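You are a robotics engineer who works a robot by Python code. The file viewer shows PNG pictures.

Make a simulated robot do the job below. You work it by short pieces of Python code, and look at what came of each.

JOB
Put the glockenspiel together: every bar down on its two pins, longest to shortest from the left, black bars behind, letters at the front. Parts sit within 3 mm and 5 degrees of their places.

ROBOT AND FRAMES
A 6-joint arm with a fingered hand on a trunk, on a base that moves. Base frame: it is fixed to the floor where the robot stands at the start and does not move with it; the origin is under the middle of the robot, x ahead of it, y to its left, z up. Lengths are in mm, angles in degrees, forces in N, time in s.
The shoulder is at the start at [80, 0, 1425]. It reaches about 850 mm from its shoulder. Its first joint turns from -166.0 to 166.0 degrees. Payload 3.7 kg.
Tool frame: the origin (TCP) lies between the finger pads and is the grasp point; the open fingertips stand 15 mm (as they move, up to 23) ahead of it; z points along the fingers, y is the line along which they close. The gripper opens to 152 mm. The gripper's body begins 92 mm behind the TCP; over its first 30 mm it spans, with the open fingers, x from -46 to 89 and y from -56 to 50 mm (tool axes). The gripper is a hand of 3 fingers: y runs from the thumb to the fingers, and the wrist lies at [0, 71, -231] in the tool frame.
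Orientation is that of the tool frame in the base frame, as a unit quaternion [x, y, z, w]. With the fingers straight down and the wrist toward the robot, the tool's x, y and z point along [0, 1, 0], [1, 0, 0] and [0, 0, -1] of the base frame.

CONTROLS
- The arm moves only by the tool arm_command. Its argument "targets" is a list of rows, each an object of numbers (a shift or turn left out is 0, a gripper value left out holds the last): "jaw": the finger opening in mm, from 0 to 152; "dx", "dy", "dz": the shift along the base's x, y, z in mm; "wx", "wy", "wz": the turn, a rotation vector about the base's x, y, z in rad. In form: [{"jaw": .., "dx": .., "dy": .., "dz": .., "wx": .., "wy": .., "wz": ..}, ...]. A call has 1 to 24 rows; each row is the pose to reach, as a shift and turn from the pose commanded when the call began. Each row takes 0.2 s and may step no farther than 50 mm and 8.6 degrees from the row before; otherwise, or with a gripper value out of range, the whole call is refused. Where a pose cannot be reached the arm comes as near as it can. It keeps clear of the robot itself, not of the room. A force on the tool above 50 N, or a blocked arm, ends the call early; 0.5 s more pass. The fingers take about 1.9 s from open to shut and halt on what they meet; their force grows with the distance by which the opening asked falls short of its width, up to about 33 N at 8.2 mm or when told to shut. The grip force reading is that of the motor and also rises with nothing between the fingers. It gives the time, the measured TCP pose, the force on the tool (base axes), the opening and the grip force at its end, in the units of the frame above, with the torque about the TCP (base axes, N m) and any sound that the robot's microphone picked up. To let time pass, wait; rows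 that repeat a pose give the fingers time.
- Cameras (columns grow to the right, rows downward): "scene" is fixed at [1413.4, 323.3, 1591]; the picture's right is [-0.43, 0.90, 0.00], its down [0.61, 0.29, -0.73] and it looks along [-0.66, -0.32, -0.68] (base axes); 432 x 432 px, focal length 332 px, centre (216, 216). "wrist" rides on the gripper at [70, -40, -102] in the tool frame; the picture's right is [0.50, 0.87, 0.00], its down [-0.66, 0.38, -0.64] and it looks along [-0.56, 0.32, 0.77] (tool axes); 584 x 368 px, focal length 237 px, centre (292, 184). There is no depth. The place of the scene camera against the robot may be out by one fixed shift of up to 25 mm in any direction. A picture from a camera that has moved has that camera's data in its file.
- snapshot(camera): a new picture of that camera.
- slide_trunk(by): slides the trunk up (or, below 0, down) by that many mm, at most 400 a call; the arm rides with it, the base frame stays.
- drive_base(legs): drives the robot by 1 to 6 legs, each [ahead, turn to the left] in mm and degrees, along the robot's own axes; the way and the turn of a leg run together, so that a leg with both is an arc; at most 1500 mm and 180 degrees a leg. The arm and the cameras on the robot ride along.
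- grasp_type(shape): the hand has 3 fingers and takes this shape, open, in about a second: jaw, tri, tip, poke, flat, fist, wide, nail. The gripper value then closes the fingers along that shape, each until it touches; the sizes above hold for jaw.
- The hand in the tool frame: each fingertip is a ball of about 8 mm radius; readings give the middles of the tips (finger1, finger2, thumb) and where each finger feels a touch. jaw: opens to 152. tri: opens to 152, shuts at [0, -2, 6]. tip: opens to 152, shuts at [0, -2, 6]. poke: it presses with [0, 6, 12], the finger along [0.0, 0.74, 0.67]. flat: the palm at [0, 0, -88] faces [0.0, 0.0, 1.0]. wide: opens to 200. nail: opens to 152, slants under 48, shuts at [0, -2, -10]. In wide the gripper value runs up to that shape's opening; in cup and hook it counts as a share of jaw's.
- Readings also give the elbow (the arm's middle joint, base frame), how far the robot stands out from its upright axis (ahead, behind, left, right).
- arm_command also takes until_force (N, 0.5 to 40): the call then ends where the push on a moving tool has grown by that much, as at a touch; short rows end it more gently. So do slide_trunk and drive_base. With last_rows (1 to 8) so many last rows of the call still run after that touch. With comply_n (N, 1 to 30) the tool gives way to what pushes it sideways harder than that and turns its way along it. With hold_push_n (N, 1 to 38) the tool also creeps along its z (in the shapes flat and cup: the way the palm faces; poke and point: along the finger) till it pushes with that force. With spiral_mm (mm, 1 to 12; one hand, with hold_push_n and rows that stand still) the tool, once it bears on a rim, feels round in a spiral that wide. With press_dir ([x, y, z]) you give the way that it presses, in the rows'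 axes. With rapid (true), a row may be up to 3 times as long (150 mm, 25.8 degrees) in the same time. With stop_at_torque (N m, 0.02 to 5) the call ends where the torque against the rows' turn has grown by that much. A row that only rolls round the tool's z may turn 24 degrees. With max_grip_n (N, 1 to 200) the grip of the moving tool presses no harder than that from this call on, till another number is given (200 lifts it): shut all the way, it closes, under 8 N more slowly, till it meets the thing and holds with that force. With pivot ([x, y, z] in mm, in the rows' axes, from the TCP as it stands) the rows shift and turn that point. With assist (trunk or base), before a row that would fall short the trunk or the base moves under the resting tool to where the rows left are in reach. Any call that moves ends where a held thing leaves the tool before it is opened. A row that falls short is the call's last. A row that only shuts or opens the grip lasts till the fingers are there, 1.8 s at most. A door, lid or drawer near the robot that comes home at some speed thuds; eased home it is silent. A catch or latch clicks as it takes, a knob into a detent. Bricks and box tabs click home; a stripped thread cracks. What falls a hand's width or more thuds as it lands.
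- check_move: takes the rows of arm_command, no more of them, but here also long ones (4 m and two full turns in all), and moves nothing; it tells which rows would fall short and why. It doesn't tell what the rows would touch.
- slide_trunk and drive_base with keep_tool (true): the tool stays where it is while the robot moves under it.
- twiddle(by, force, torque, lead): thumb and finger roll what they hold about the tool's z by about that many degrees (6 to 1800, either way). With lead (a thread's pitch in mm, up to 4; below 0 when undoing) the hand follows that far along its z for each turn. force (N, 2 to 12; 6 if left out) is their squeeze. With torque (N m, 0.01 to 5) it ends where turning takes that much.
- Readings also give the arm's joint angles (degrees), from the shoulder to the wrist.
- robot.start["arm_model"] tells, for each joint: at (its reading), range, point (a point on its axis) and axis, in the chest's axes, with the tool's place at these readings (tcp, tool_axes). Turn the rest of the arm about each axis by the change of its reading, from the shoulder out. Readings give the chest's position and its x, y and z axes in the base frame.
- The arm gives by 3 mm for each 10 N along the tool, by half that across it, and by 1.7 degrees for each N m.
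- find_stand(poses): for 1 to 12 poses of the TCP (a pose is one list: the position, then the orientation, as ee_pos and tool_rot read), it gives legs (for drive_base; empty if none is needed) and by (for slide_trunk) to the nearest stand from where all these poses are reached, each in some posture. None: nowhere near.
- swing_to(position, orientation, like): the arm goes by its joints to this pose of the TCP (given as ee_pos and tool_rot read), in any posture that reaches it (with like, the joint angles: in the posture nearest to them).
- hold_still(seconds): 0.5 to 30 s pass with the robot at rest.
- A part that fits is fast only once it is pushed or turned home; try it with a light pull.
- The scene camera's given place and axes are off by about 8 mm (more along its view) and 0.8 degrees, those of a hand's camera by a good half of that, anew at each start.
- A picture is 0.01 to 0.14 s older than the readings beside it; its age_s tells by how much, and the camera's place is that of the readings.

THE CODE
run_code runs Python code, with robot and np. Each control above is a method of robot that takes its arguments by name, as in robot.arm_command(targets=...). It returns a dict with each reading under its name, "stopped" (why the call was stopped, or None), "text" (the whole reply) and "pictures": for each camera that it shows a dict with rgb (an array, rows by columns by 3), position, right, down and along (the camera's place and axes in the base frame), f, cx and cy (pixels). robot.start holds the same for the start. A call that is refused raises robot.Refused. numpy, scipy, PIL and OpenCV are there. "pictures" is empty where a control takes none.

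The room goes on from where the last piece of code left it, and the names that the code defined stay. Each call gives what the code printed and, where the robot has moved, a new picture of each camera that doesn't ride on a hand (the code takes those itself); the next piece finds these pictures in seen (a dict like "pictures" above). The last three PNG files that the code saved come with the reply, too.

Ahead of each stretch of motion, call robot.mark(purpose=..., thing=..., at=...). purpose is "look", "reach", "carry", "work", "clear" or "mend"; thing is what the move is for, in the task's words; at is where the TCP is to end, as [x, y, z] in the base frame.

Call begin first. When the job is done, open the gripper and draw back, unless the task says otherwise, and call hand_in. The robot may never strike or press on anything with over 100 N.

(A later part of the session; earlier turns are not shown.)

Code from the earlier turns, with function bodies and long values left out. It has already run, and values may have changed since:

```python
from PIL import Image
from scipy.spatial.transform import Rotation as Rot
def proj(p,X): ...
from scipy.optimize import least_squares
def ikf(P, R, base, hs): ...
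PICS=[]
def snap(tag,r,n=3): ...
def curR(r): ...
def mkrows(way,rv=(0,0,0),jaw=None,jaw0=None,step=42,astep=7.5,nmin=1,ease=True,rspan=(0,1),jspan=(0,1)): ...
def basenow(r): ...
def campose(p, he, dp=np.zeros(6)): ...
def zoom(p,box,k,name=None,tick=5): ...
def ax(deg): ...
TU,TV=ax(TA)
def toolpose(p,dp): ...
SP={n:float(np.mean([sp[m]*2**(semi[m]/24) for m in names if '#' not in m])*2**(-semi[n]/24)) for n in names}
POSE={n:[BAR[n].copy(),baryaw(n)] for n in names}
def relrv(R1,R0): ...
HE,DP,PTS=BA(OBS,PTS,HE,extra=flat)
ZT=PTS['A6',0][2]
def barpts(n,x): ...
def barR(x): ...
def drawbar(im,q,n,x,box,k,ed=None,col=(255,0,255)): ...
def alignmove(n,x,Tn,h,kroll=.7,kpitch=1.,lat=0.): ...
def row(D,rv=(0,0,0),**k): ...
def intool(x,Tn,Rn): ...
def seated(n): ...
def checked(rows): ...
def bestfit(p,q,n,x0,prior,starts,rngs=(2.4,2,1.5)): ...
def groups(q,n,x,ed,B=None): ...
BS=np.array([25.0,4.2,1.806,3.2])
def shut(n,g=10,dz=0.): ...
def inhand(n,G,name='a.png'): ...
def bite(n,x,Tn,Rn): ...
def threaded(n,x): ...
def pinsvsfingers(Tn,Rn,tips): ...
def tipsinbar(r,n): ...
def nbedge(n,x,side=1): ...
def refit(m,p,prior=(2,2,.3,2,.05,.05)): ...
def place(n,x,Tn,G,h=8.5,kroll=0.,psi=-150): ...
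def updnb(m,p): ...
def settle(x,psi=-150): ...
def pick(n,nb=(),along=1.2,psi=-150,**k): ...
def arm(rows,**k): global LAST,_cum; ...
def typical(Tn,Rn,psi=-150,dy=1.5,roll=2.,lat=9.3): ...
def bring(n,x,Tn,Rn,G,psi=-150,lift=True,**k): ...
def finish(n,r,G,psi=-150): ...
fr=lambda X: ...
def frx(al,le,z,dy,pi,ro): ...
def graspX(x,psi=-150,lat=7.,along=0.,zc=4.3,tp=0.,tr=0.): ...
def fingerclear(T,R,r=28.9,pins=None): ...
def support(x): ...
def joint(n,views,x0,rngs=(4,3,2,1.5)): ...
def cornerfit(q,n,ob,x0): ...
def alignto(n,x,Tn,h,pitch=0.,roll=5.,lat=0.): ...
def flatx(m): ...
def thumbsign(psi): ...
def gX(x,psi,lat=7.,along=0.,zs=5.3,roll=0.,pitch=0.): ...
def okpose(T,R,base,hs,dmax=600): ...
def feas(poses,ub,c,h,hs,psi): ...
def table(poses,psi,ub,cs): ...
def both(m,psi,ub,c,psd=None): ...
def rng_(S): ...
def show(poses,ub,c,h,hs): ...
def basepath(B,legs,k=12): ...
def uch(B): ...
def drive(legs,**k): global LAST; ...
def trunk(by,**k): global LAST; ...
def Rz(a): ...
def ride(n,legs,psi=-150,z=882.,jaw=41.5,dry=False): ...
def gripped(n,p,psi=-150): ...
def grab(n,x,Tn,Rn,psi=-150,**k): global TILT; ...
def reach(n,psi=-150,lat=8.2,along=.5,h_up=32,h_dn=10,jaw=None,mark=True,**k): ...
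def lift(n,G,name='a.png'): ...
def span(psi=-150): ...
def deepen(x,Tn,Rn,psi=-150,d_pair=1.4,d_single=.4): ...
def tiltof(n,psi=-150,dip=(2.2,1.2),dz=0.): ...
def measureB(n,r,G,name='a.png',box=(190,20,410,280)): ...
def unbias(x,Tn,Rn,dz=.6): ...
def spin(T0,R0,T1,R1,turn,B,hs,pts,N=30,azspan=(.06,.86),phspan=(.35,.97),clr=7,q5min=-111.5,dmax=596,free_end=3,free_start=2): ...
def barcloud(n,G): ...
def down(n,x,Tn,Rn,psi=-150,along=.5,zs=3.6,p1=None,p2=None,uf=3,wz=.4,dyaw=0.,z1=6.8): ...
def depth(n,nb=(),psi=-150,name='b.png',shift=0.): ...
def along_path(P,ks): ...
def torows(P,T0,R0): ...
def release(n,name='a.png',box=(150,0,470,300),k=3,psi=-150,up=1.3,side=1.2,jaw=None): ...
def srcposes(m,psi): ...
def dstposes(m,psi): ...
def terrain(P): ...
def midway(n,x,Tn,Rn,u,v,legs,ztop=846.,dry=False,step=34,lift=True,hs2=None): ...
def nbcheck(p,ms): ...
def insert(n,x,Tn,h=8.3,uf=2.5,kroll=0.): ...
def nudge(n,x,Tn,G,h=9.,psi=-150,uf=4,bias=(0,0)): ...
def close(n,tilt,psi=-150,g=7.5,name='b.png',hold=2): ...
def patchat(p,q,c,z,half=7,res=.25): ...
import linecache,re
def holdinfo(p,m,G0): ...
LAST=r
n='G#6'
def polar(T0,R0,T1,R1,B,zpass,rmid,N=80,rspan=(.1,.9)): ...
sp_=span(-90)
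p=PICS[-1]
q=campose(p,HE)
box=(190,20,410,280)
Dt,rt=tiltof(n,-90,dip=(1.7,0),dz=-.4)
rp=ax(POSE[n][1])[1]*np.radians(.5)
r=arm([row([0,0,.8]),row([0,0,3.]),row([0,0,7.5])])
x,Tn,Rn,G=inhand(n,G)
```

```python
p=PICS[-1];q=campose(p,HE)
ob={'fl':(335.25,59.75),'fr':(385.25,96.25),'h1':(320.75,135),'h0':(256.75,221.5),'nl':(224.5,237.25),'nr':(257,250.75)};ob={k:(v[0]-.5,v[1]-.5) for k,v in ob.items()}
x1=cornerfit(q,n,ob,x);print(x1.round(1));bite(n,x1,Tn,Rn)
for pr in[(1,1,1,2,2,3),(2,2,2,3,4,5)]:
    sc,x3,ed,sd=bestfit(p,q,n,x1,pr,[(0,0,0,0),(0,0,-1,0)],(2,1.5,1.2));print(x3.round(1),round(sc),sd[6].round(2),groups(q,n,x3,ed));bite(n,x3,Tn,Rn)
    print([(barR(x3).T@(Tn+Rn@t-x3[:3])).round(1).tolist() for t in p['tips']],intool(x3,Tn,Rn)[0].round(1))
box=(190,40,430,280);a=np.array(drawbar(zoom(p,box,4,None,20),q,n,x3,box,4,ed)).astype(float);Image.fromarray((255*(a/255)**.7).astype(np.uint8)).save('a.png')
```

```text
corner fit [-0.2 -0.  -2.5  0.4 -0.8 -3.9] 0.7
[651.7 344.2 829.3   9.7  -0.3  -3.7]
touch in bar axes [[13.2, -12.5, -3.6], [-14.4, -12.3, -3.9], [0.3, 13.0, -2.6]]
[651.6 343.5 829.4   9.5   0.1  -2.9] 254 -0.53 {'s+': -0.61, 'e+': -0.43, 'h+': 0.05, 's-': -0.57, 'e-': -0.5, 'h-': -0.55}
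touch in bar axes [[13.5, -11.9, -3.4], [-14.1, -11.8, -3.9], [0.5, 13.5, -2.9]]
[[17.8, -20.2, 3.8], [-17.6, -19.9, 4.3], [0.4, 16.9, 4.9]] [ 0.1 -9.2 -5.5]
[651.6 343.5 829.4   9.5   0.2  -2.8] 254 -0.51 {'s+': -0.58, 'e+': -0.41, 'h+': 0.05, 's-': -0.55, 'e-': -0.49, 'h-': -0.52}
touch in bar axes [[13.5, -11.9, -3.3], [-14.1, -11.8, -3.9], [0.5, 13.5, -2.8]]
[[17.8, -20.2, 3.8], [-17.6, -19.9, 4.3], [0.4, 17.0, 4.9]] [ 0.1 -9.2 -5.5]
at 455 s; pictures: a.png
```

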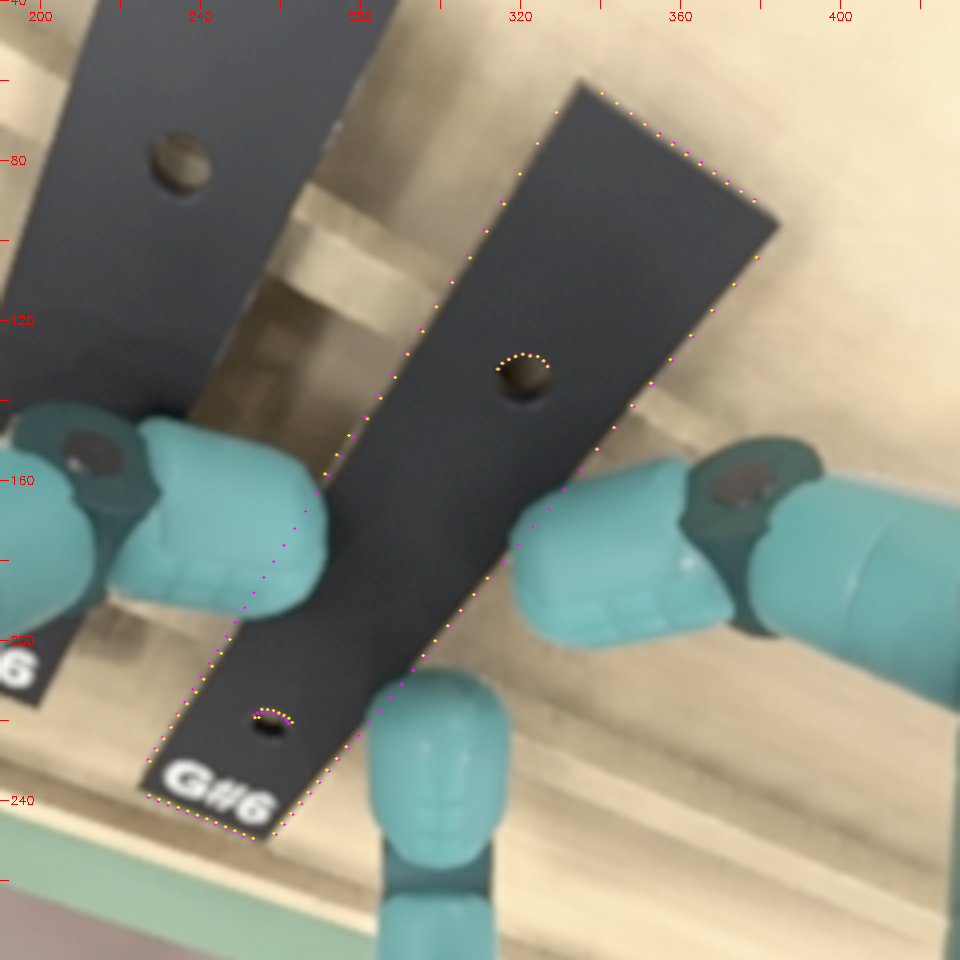

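```python
x=x3;G=intool(x,Tn,Rn)
def carryarc(n,x,Tn,Rn,h=19.,zpass=863,rm=555,step=37,kroll=0.):
    B,hs=basenow(LAST);D,rv=alignmove(n,x,Tn,h,kroll=kroll,kpitch=1);R1=Rot.from_rotvec(rv).as_matrix()@Rn
    way,rr=polar(Tn,Rn,Tn+D,R1,B,zpass,rm);rows=mkrows(way,rv,step=step,rspan=(.15,.85))
    o=[ikf(Tn+[w['dx'],w['dy'],w['dz']],Rot.from_rotvec([w['wx'],w['wy'],w['wz']]).as_matrix()@Rn,B,hs) for w in rows]
    print(len(rows),'d max',round(max(k[1] for k in o)),'q5 min',min(k[0][5] for k in o).round(1),'z',[round(Tn[2]+w['dz']) for w in rows],np.degrees(rv).round(1))
    robot.mark(purpose='carry',thing='bar '+n,at=(Tn+D-[0,0,h-8]).round().tolist())
    return checked(rows)
rows=carryarc(n,x,Tn,Rn)
r=arm(rows);print(r['fingertips'],r.get('touch'),basenow(r))
if not r['stopped']: x,Tn,Rn,x2=measureB(n,r,G)
```

```text
21 d max 586 q5 min -112.9 z [840, 862, 863, 863, 863, 863, 863, 863, 863, 863, 863, 863, 863, 863, 863, 863, 863, 863, 863, 861, 856] [ 0.  -0.2 -1.5]
t 456.4 ee [686.3, 318.0, 861.7] az -80.6 F [-0.5, -0.1, 0.8] w 13.8 g 0.1 q [-43.8, 50.1, 0.0, 63.8, 29.4, -83.9, 137.9] stop stopped in row 4: the held thing left the tool; the commanded pose is now the measured one
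   arm error change [-237.9  543.     6.3]
[[11.1, 6.0, -9.8], [-12.0, 6.7, -10.6], [-1.1, -17.1, -10.4]] None ((290.8, -196.2, np.float64(8.562778062104503)), 1208.4)
at 456 s; pictures: scene
```

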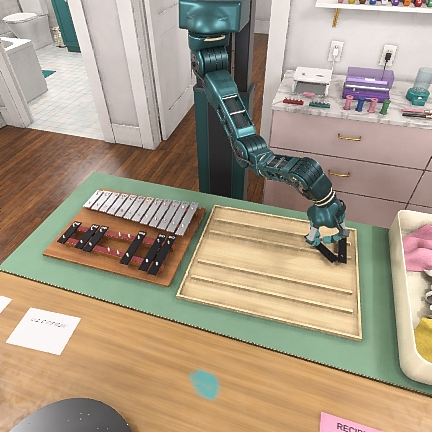

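```python
print(r['text'])
p=snap('fellG#6',r,5);q=campose(p,HE);Tn,Rn=toolpose(p,np.zeros(6))
box=(100,40,420,340);a=np.array(zoom(p,box,3,None,20)).astype(float);Image.fromarray((255*(a/255)**.8).astype(np.uint8)).save('a.png')
s_=seen['scene'];Image.fromarray(np.array(zoom(s_,(290,200,380,290),10,None,10))).save('b.png')
```

```text
clock: 456.4
ee_pos: [686.3, 318.0, 861.7]
tool_rot: [0.997, 0.082, -0.004, -0.011]
ft_force: [-0.5, -0.1, 0.8]
wrist_torque: [-0.02, -0.04, 0.0]
gripper_width: 13.8
grip_force: 0.1
shape: nail
fingertips: [[11.1, 6.0, -9.8], [-12.0, 6.7, -10.6], [-1.1, -17.1, -10.4]]
joint angles: [-43.8, 50.1, 0.0, 63.8, 29.4, -83.9, 137.9]
elbow: [546.3, 39.0, 1015.8]
joints allow a turn about the tool's z of: [30.0, -50.0]
trunk travel left (down, up): [-569.0, 271.0]
robot x, y, heading: [296.7, -197.4, 8.6]
stands out: [560.0, 268.0, 523.0, 304.0]
chest position: [290.8, -196.2, 1208.4]
chest axes: [[0.9889, 0.1489, 0.0017], [-0.1489, 0.9889, -0.0019], [-0.002, 0.0017, 1.0]]
stops so far: 2
stopped in row 4: the held thing left the tool; the commanded pose is now the measured one
at 457 s; pictures: a.png, b.png
```

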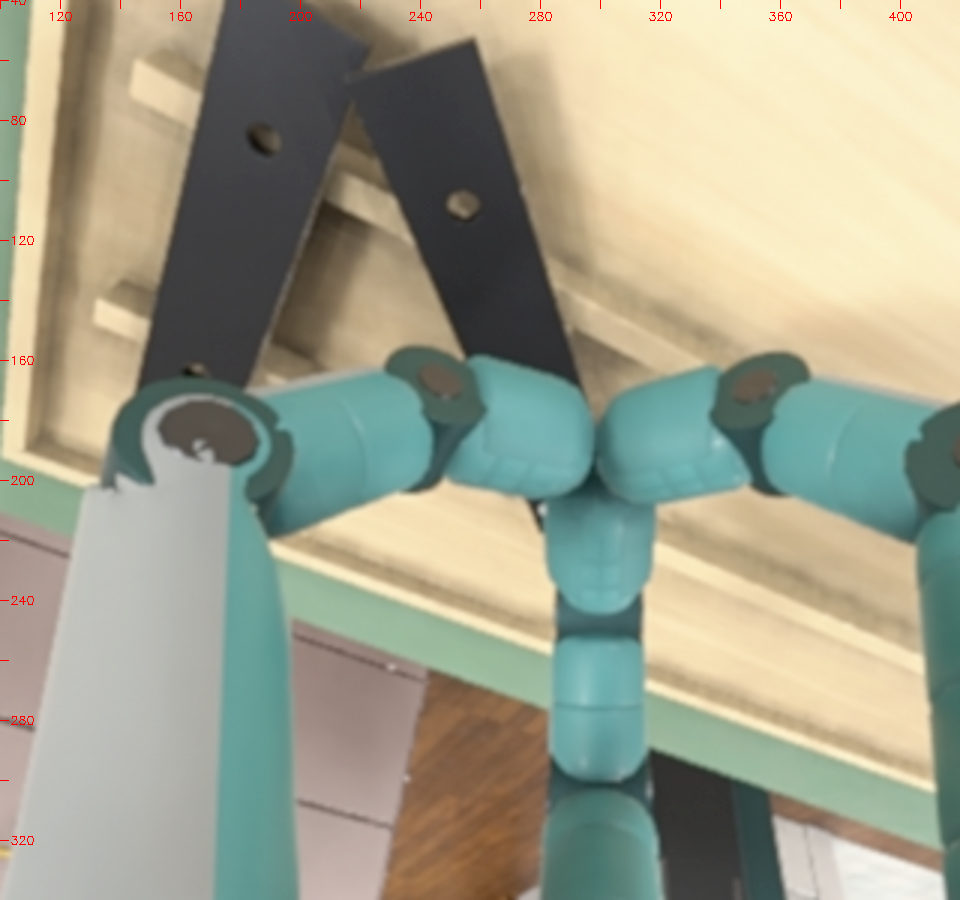

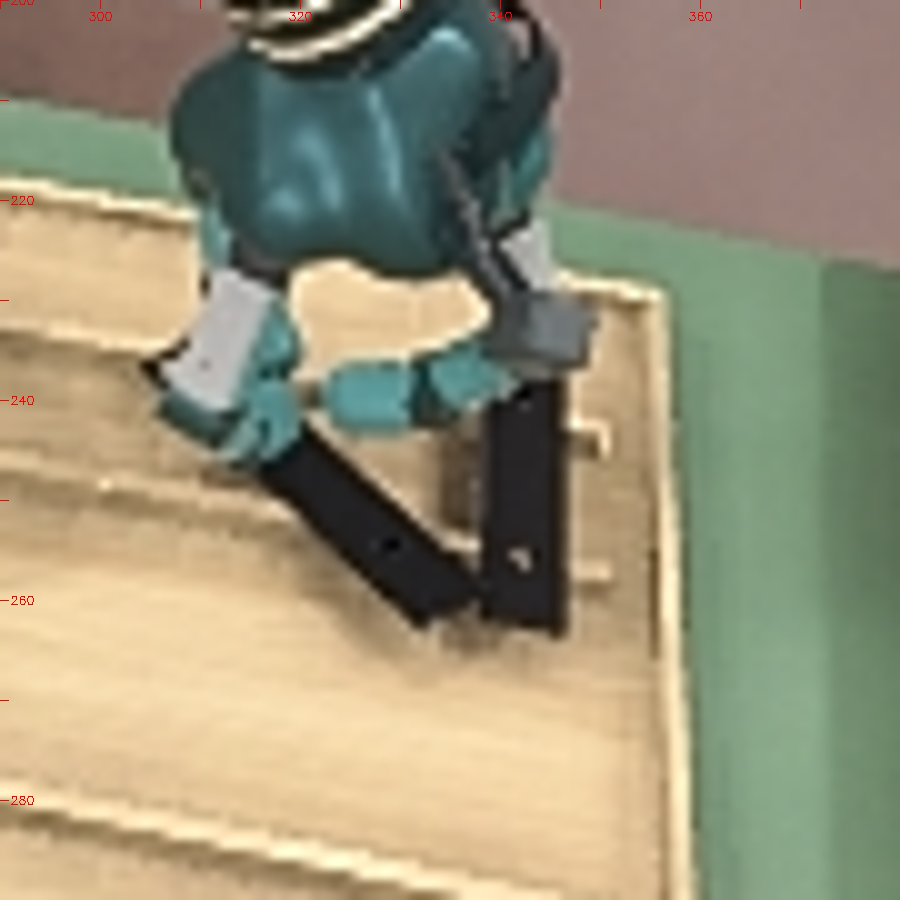

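```python
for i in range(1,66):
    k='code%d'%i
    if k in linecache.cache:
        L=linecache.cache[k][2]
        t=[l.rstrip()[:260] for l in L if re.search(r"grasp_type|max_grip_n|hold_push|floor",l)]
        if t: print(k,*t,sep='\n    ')
print([(i,p['tag']) for i,p in enumerate(PICS[:30])])
```

```text
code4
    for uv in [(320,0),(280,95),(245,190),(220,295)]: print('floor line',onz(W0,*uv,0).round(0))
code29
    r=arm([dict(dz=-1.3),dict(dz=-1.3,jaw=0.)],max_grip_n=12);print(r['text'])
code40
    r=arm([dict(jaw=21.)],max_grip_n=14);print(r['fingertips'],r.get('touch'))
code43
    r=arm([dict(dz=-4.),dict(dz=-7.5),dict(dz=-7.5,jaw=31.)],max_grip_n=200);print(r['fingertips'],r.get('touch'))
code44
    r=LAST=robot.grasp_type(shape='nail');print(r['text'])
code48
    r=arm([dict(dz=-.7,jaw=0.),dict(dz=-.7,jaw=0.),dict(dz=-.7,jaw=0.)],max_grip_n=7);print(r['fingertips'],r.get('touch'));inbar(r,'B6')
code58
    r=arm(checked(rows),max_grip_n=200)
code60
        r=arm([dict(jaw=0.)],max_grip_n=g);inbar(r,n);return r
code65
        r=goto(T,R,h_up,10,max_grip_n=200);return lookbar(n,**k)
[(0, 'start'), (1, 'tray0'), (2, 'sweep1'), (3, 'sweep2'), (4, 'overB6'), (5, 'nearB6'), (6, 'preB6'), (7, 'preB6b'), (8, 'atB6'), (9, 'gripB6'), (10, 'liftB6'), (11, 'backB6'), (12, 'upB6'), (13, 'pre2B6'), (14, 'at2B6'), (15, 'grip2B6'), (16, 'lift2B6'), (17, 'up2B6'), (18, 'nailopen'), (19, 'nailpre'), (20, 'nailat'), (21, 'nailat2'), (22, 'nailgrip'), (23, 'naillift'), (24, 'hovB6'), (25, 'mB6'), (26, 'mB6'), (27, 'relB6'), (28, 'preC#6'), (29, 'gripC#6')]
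at 457 s; pictures: none, as the robot has not moved
```

```python
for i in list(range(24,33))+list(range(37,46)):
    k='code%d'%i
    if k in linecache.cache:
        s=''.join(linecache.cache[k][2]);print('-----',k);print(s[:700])
for i in (8,9,10,14,15,16): print(PICS[i]['tag'],PICS[i]['ee'],PICS[i]['tips'].tolist())
Image.fromarray(np.vstack([np.hstack([PICS[i]['rgb'][:,110:470] for i in ii]) for ii in((8,9,10),(14,15,16))])).save('a.png')
```

```text
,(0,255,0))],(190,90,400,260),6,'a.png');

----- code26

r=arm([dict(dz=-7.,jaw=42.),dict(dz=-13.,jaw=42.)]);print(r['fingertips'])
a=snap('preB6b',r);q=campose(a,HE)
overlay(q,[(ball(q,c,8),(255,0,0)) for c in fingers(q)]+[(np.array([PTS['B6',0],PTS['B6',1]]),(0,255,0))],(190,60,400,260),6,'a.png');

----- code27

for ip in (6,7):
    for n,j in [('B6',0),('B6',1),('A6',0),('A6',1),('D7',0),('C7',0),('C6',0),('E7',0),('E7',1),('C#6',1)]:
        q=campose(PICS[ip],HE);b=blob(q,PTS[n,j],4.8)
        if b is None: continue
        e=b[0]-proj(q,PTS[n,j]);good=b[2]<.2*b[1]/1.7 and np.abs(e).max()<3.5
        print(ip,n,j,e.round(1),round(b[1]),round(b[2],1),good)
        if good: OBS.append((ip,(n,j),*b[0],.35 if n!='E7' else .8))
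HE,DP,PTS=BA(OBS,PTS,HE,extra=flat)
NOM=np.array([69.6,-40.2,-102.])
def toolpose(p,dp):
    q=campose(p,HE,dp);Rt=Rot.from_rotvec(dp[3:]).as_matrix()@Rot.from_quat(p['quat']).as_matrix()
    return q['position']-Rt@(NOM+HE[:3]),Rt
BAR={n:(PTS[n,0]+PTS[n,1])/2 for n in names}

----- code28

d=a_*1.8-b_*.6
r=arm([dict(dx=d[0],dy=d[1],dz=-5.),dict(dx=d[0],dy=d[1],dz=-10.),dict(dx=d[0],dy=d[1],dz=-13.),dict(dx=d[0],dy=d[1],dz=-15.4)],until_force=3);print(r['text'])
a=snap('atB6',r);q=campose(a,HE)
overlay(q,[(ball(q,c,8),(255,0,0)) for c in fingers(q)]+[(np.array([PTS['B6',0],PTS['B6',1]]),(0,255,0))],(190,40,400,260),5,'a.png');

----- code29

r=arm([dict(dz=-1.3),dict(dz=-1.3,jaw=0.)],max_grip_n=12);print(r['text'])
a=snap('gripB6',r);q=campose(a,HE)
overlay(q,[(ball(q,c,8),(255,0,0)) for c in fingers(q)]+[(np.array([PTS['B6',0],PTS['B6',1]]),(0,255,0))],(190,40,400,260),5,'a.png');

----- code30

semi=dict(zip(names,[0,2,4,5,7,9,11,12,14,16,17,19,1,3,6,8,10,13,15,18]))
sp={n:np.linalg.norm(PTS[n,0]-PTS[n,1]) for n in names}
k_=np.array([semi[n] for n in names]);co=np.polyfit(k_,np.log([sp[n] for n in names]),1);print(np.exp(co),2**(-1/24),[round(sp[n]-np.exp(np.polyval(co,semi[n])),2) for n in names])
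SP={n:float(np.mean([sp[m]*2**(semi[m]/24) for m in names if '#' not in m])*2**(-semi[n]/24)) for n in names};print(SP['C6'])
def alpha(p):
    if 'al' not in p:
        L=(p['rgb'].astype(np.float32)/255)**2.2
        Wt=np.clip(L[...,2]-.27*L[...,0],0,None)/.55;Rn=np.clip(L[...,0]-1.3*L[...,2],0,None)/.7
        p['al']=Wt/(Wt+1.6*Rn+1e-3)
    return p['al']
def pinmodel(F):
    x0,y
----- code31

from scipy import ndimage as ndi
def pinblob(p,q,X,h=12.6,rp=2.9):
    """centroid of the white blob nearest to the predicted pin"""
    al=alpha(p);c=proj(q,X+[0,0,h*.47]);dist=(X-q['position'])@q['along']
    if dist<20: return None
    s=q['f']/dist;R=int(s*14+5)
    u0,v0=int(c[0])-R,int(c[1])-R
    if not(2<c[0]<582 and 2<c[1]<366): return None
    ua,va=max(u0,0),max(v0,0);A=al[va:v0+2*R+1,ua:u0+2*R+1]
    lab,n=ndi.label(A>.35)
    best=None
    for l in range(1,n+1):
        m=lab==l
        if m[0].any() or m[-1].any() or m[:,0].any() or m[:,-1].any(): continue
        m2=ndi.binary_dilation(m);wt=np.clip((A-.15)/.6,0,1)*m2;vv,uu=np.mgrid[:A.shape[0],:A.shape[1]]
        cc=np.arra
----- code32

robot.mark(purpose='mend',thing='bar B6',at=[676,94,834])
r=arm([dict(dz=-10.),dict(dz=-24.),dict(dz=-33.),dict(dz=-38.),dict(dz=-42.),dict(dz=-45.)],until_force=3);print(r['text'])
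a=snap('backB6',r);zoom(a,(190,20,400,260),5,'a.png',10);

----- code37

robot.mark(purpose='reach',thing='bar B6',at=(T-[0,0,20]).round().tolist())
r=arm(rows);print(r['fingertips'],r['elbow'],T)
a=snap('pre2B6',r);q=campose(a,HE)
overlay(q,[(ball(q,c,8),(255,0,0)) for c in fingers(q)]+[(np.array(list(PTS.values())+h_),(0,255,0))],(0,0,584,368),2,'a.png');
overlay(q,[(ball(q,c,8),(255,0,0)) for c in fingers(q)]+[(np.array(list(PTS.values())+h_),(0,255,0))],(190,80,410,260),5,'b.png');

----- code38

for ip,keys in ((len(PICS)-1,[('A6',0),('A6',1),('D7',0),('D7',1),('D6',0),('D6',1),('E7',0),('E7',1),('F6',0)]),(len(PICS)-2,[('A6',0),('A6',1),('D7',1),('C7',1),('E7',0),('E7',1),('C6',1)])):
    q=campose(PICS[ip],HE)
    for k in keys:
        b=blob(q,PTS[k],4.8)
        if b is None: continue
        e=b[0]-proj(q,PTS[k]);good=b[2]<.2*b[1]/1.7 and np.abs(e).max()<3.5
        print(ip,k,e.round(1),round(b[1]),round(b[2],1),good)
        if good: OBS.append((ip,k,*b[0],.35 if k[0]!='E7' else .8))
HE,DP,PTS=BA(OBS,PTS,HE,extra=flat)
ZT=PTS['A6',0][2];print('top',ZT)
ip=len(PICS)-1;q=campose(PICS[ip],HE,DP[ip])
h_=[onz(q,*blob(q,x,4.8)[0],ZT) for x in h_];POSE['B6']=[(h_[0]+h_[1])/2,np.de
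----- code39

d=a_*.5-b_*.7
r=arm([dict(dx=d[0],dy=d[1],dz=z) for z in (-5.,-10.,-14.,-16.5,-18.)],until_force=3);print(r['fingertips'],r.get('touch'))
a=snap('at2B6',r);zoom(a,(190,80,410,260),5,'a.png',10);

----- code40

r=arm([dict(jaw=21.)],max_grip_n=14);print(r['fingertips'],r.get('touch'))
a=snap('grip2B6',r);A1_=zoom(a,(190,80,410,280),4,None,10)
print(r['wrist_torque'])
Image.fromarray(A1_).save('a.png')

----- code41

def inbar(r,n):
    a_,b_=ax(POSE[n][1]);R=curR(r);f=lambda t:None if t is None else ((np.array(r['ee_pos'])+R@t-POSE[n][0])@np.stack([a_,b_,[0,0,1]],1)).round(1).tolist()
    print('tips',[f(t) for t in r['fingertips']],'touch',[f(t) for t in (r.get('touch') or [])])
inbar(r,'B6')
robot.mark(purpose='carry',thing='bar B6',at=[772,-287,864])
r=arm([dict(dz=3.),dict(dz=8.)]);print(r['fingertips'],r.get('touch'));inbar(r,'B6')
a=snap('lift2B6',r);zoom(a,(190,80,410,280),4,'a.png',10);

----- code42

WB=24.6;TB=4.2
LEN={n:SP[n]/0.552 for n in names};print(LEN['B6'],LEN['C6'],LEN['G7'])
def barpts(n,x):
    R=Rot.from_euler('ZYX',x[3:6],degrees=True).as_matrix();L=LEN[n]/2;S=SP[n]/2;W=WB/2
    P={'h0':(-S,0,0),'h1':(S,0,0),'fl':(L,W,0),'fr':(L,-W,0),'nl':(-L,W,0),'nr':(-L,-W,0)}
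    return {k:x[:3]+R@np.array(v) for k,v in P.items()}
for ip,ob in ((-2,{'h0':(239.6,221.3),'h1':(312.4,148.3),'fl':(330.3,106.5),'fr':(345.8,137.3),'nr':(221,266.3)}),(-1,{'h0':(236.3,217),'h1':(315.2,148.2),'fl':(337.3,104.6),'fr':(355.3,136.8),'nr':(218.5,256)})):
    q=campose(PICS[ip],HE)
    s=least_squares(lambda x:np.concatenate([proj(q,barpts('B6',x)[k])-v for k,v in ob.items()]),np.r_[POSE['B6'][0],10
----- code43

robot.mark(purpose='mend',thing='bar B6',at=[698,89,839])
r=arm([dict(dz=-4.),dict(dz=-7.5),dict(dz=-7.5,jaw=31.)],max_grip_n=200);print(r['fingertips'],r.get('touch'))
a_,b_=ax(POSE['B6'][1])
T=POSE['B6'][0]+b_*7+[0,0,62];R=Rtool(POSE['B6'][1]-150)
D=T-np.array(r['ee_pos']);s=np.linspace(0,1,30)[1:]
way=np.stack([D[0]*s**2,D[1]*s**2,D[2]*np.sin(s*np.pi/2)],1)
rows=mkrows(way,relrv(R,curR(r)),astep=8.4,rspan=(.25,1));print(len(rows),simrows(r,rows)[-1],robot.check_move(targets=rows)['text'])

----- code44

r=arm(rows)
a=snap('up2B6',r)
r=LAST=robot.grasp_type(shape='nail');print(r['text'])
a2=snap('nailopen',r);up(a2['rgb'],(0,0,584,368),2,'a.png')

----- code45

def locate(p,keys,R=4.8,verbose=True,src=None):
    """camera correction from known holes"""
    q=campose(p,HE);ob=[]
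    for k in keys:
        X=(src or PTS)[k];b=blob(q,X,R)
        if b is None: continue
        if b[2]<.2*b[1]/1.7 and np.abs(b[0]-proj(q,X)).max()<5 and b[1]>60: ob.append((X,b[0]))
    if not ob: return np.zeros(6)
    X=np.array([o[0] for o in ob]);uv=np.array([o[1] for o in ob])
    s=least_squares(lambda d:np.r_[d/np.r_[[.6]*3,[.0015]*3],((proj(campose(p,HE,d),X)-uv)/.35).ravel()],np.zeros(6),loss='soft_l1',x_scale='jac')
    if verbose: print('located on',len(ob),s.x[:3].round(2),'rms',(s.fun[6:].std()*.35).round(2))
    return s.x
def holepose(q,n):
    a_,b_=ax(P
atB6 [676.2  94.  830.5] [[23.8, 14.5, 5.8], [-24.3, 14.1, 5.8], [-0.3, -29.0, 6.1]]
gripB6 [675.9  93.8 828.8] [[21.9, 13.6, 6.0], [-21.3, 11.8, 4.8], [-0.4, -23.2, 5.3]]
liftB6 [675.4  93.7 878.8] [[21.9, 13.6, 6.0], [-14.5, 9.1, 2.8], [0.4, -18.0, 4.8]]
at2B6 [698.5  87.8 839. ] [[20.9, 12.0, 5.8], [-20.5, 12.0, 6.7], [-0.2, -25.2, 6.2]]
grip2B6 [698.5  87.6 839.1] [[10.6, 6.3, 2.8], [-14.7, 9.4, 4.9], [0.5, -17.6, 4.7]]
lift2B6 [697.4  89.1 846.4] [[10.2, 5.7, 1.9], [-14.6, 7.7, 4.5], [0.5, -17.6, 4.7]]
at 457 s; pictures: a.png
```

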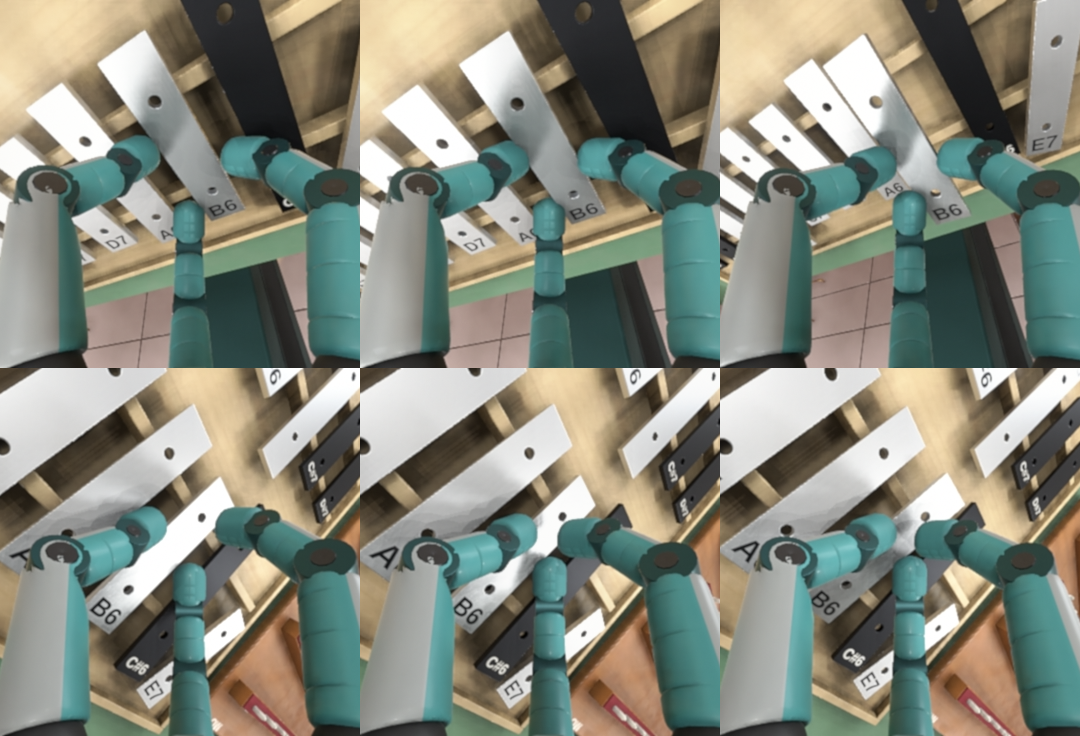

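```python
p=[k for k in PICS if k['tag']=='fellG#6'][-1];q=campose(p,HE)
def flatfit(q,m,ob,x0):
    L_=SP[m]*BS[2]/2;S_=SP[m]/2;M_={'fl':(L_,12.5,0),'fr':(L_,-12.5,0),'h1':(S_,0,0),'h0':(-S_,0,0),'nr':(-L_,-12.5,0),'nl':(-L_,12.5,0)}
    s_=least_squares(lambda y:np.concatenate([proj(q,np.r_[y[:2],ZT]+barR(np.r_[0,0,0,y[2],0,0])@M_[k])-np.array(v)+.45 for k,v in ob.items()]),x0[[0,1,3]]);print(m,s_.x.round(1),s_.fun.round(1));return np.r_[s_.x[:2],ZT,s_.x[2],0,0]
x0=flatx(n);x0[3]=55
xg=flatfit(q,n,{'fl':(215,66.5),'fr':(258,53),'h1':(254.3,108.3)},x0)
sc,xg2,ed,sd=bestfit(p,q,n,xg,(2,2,.5,3,.5,.5),[(0,0,0,0),(0,0,0,1.5),(0,0,0,-1.5)]);print(xg2.round(1),sc)
sc,xa=refit('A#6',p,prior=(4,4,.3,3,.05,.05))
for m,xx in((n,xg2),('A#6',xa)): print(m,(xx[:3]@TU).round(1),(xx[:3]@TV).round(1),[(k,float(round(X@TU,1)),float(round(X@TV,1))) for k,X in barpts(m,xx).items()])
box=(100,0,420,300);a=np.array(drawbar(drawbar(zoom(p,box,3,None,20),q,n,xg2,box,3),q,'A#6',xa,box,3)).astype(float);Image.fromarray((255*(a/255)**.7).astype(np.uint8)).save('a.png')
print(np.degrees(np.arctan2(TU[1],TU[0])))
```

```text
G#6 [671.2 329.   54.7] [ 0.4 -0.3 -0.5  0.3  0.2  0. ]
[670.7 328.6 824.5  53.9  -1.2   9.8] 159.0933306486066
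 neighbour A#6 [-1.1  0.8 -0.2  0.4 -0.   0. ] score 213 sd [0.19 0.08 0.37 0.07]
G#6 716.1 212.1 [('h0', 691.3, 187.9), ('h1', 740.9, 236.4), ('fl', 752.6, 264.7), ('fr', 769.6, 247.4), ('nl', 662.7, 176.9), ('nr', 679.7, 159.6)]
A#6 700.0 276.1 [('h0', 667.3, 276.4), ('h1', 732.8, 275.8), ('fl', 759.5, 287.9), ('fr', 759.2, 263.3), ('nl', 640.8, 288.9), ('nr', 640.6, 264.3)]
9.6
at 457 s; pictures: a.png
```

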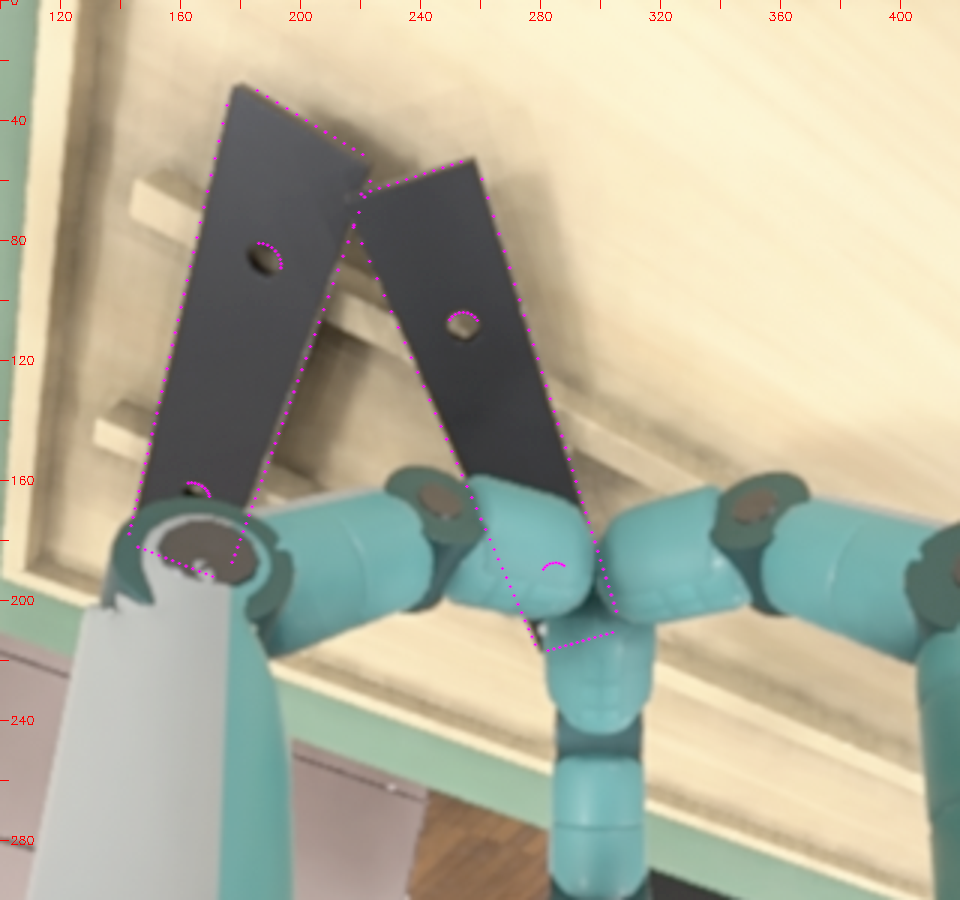

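```python
xg=np.r_[670.9,328.8,825.6,54.2,-1.,8.5];POSE[n]=[np.r_[xg[:2],ZT],xg[3]];POSE['A#6']=[np.r_[xa[:2],ZT],xa[3]]
B,hs=basenow(LAST);Tn,Rn=np.array(LAST['ee_pos']),curR(LAST)
T,R=gX(xg,-150,8.3,1.,zs=17,roll=3,pitch=0);Tg,Rg=gX(xg,-150,8.3,1.,zs=4.2,roll=3,pitch=1.4)
print(show([(T,R),(Tg,Rg)],*uch(B),hs),(T-Tn).round(1),np.degrees(relrv(R,Rn)).round(1))
robot.mark(purpose='mend',thing='bar G#6',at=Tg.round().tolist())
D=T-Tn;rv=relrv(R,Rn)
rows=[row(D*[f_,f_,g_],rv*f_,jaw=41.5) for f_,g_ in((.2,.03),(.55,.2),(.85,.5),(1,.85),(1,1))]
r=arm(checked(rows),max_grip_n=200);JAWNOW=41.5;print(r['fingertips'],r.get('touch'),span())
p=snap('preG#6',r,5);q=campose(p,HE);Tn,Rn=toolpose(p,np.zeros(6))
sc,x,ed,sd=bestfit(p,q,n,xg,(2,2,1.5,3,2,4),[(da,db,0,0) for da in(-1.5,0,1.5) for db in(-1.5,0,1.5)]);print(x.round(1),round(sc),sd.round(2),groups(q,n,x,ed))
box=(170,20,410,280);a=np.array(drawbar(zoom(p,box,4,None,20),q,n,x,box,4,ed)).astype(float);Image.fromarray((255*(a/255)**.7).astype(np.uint8)).save('a.png')
```

```text
d549 q5 -74 q6 153.1 elb(525,997) | d557 q5 -72 q6 152.3 elb(526,1001) [-20.5  15.5 -29.4] [  2.2   4.  -15.1]
t 458.2 ee [667.2, 330.7, 832.1] az -95.89 F [-0.7, -0.3, -0.3] w 40.3 g 0.1 q [-46.3, 45.6, 0.0, 65.6, 23.9, -73.8, 153.4] stop None
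   arm error change [ 1.4 -2.8 -0.2]
[[24.2, 15.5, -10.3], [-24.7, 13.8, -10.0], [0.2, -28.8, -10.1]] None 43.011885292213904
[675.3 328.6 828.3  54.2  -0.8   8. ] 224 [ 0.33  0.12  0.67  0.18  0.38  0.82 -1.14  0.36] {'s+': -1.16, 'e+': -1.06, 'h+': 1.05, 's-': -1.19, 'e-': -1.15, 'h-': -0.36}
at 458 s; pictures: scene, a.png
```

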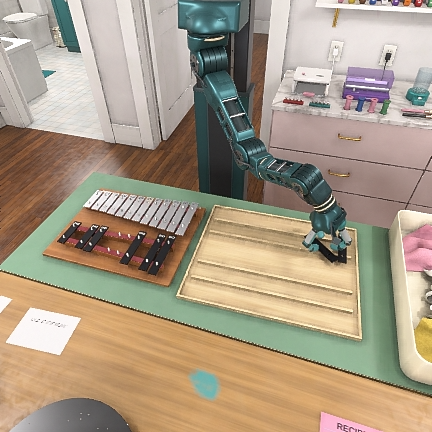

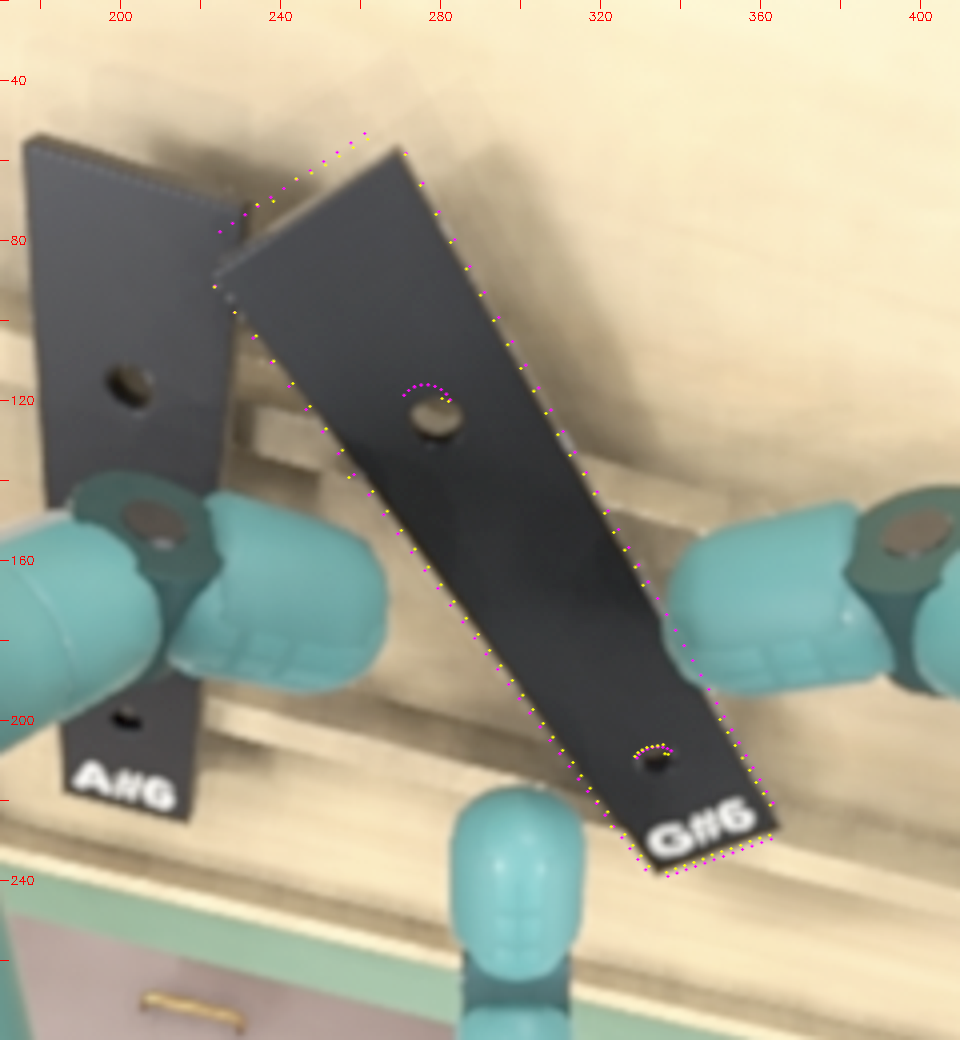

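```python
ob={'fl':(224.25,89.25),'fr':(269.75,58),'h1':(279,124.75),'h0':(333.5,210.25),'nr':(365,226.75),'nl':(333.75,238.25)};ob={k:(v[0]-.5,v[1]-.5) for k,v in ob.items()}
x1=cornerfit(q,n,ob,xg);print(x1.round(1))
sc,x,ed,sd=bestfit(p,q,n,x1,(1,1,1,2,1.5,3),[(0,0,0,0)],(1.8,1.5,1.2));print(x.round(1),round(sc),sd.round(2),groups(q,n,x,ed))
sc,xa=refit('A#6',p,prior=(3,3,1.,3,.05,.05))
box=(170,20,410,280);a=np.array(drawbar(drawbar(zoom(p,box,4,None,20),q,n,x,box,4,ed),q,'A#6',xa,box,4)).astype(float);Image.fromarray((255*(a/255)**.7).astype(np.uint8)).save('a.png')
print([(barR(x).T@(Tn+Rn@t-x[:3])).round(1).tolist() for t in p['tips']])
```

```text
corner fit [ 1.2 -1.8 -1.9 -0.2  0.2  0.5] 0.9
[672.1 327.  823.7  54.   -0.8   9. ]
[672.7 326.9 825.5  54.2  -0.9   7.7] 259 [ 0.28  0.09  0.58  0.16  0.32  0.82 -0.55  0.34] {'s+': -0.6, 'e+': -0.3, 'h+': -0.16, 's-': -0.68, 'e-': -0.52, 'h-': -0.52}
 neighbour A#6 [-0.2 -1.9 -1.1  0.  -0.  -0. ] score 198 sd [0.36 0.09 0.31 0.07]
[[-0.9, -21.1, 17.6], [-23.9, 22.0, 15.6], [25.4, 21.9, 16.1]]
at 458 s; pictures: a.png
```

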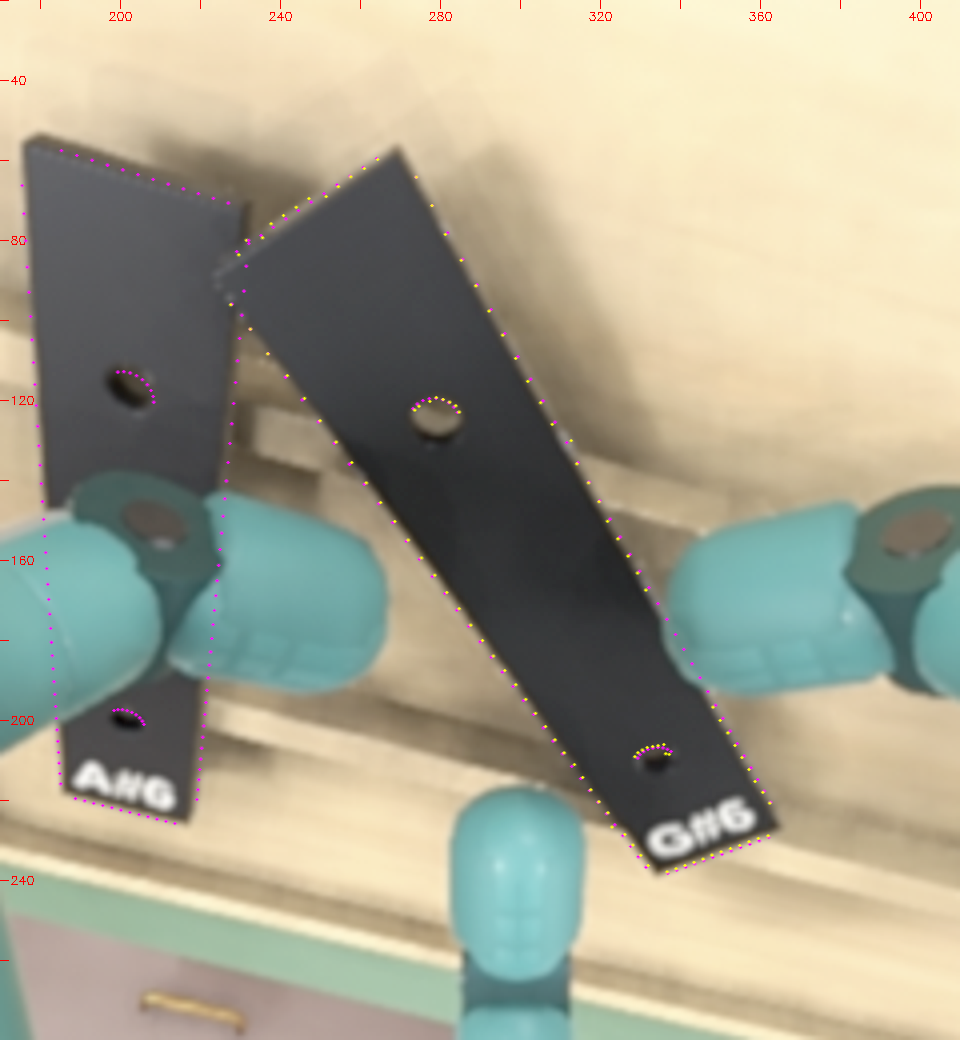

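```python
xg=np.r_[672.5,326.9,825.1,54.1,-.9,8.2];POSE[n]=[np.r_[xg[:2],ZT],xg[3]]
Tg,Rg=gX(xg,-150,8.0,.8,zs=4.0,roll=2.6,pitch=.9);D=Tg-Tn;rv=relrv(Rg,Rn);print(D.round(1),np.degrees(rv).round(1))
r=arm(checked([row(D*f_,rv*min(1,f_*1.6)) for f_ in(.3,.6,.8,.92,1)]),until_force=3.);print(r.get('touch'))
def depthX(n,xg,name='a.png',prior=(1.5,1.5,1.5,2,.7,1.5)):
    p=snap('down'+n,LAST,5);q=campose(p,HE);Tn,Rn=toolpose(p,np.zeros(6))
    sc,x,ed,sd=bestfit(p,q,n,xg,prior,[(da,db,0,0) for da in(-1,0,1) for db in(-1.5,0,1.5)],(2,1.6,1.3));print((x-xg).round(1),round(sc),'bias',sd[6].round(2))
    print('tips',[(barR(x).T@(Tn+Rn@t-x[:3])).round(1).tolist() for t in p['tips']],'G',intool(x,Tn,Rn)[0].round(1));bite(n,x,Tn,Rn)
    box=(170,20,410,280);a=np.array(drawbar(zoom(p,box,4,None,20),q,n,x,box,4,ed)).astype(float);Image.fromarray((255*(a/255)**.7).astype(np.uint8)).save(name);return x,Tn,Rn
x,Tn,Rn=depthX(n,xg)
```

```text
[ -1.7   1.6 -13.8] [-1.2  0.6  0. ]
t 459.5 ee [666.0, 332.1, 818.3] az -95.96 F [0.1, 0.0, 0.4] w 40.3 g 0.0 q [-46.7, 46.0, 0.0, 62.2, 23.6, -71.9, 152.8] stop None
   arm error change [ 0.5 -0.2 -0. ]
None
[ 0.4 -0.4  0.5 -0.1 -0.3 -0.5] 226 bias -0.63
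tips [[-0.7, -20.3, 3.6], [-23.7, 22.9, 1.9], [25.7, 22.6, 1.1]] G [ 6.9  4.6 -7.6]
touch in bar axes []
at 460 s; pictures: scene, a.png
```

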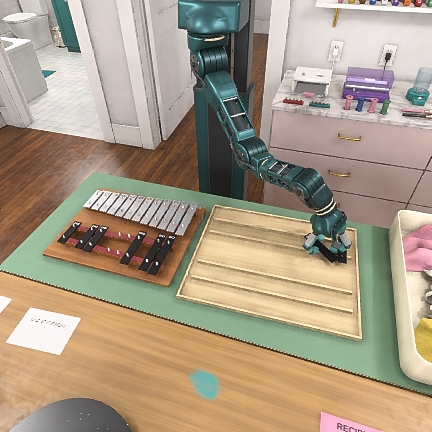

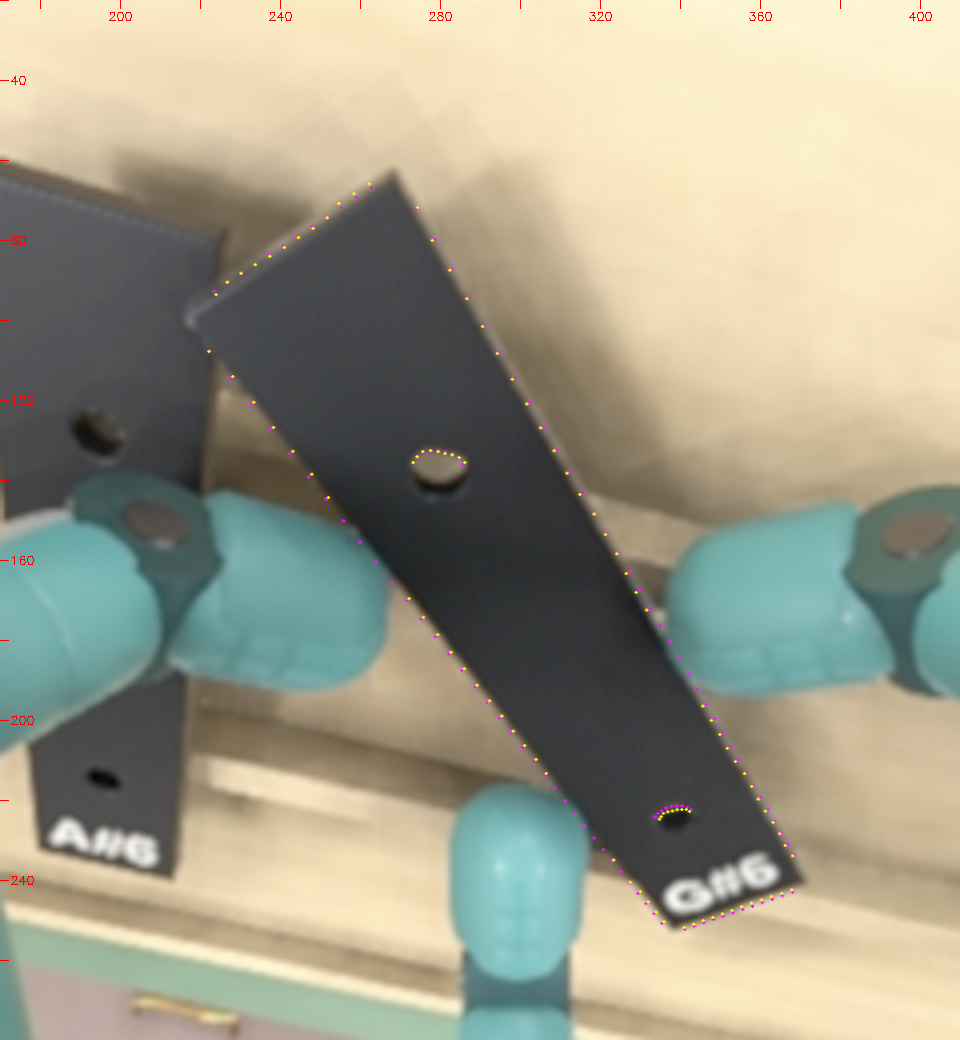

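```python
r=arm([row([0,0,0],jaw=0.)]*7,max_grip_n=7.5);print(r['fingertips'],r.get('touch'))
x,Tn,Rn=depthX(n,x,prior=(2,2,1.5,3,1.5,3));G=intool(x,Tn,Rn);print(x.round(1))
```

```text
t 461.6 ee [665.6, 332.2, 818.4] az -95.96 F [-0.2, 0.4, 2.0] w 21.1 g 0.0 q [-46.7, 45.9, 0.0, 62.4, 23.5, -72.0, 152.8] stop None
   arm error change [-0.4  0.1  0.1]
[[26.7, 14.8, -10.0], [-16.8, 10.1, -9.5], [0.1, -12.9, -8.2]] [[21.9, 12.9, -5.5], None, [4.8, -9.6, -3.6]]
[ 0.8 -1.8  1.5 -0.5 -0.5 -2.9] 129 bias -0.31
tips [[1.9, -20.4, 0.5], [-16.1, 19.5, 0.7], [12.2, 16.6, -1.4]] G [ 8.2  6.1 -9.4]
touch in bar axes [[1.0, -15.2, -4.0], None, [11.6, 10.9, -6.0]]
[673.7 324.7 827.1  53.5  -1.7   4.9]
at 462 s; pictures: scene, a.png
```

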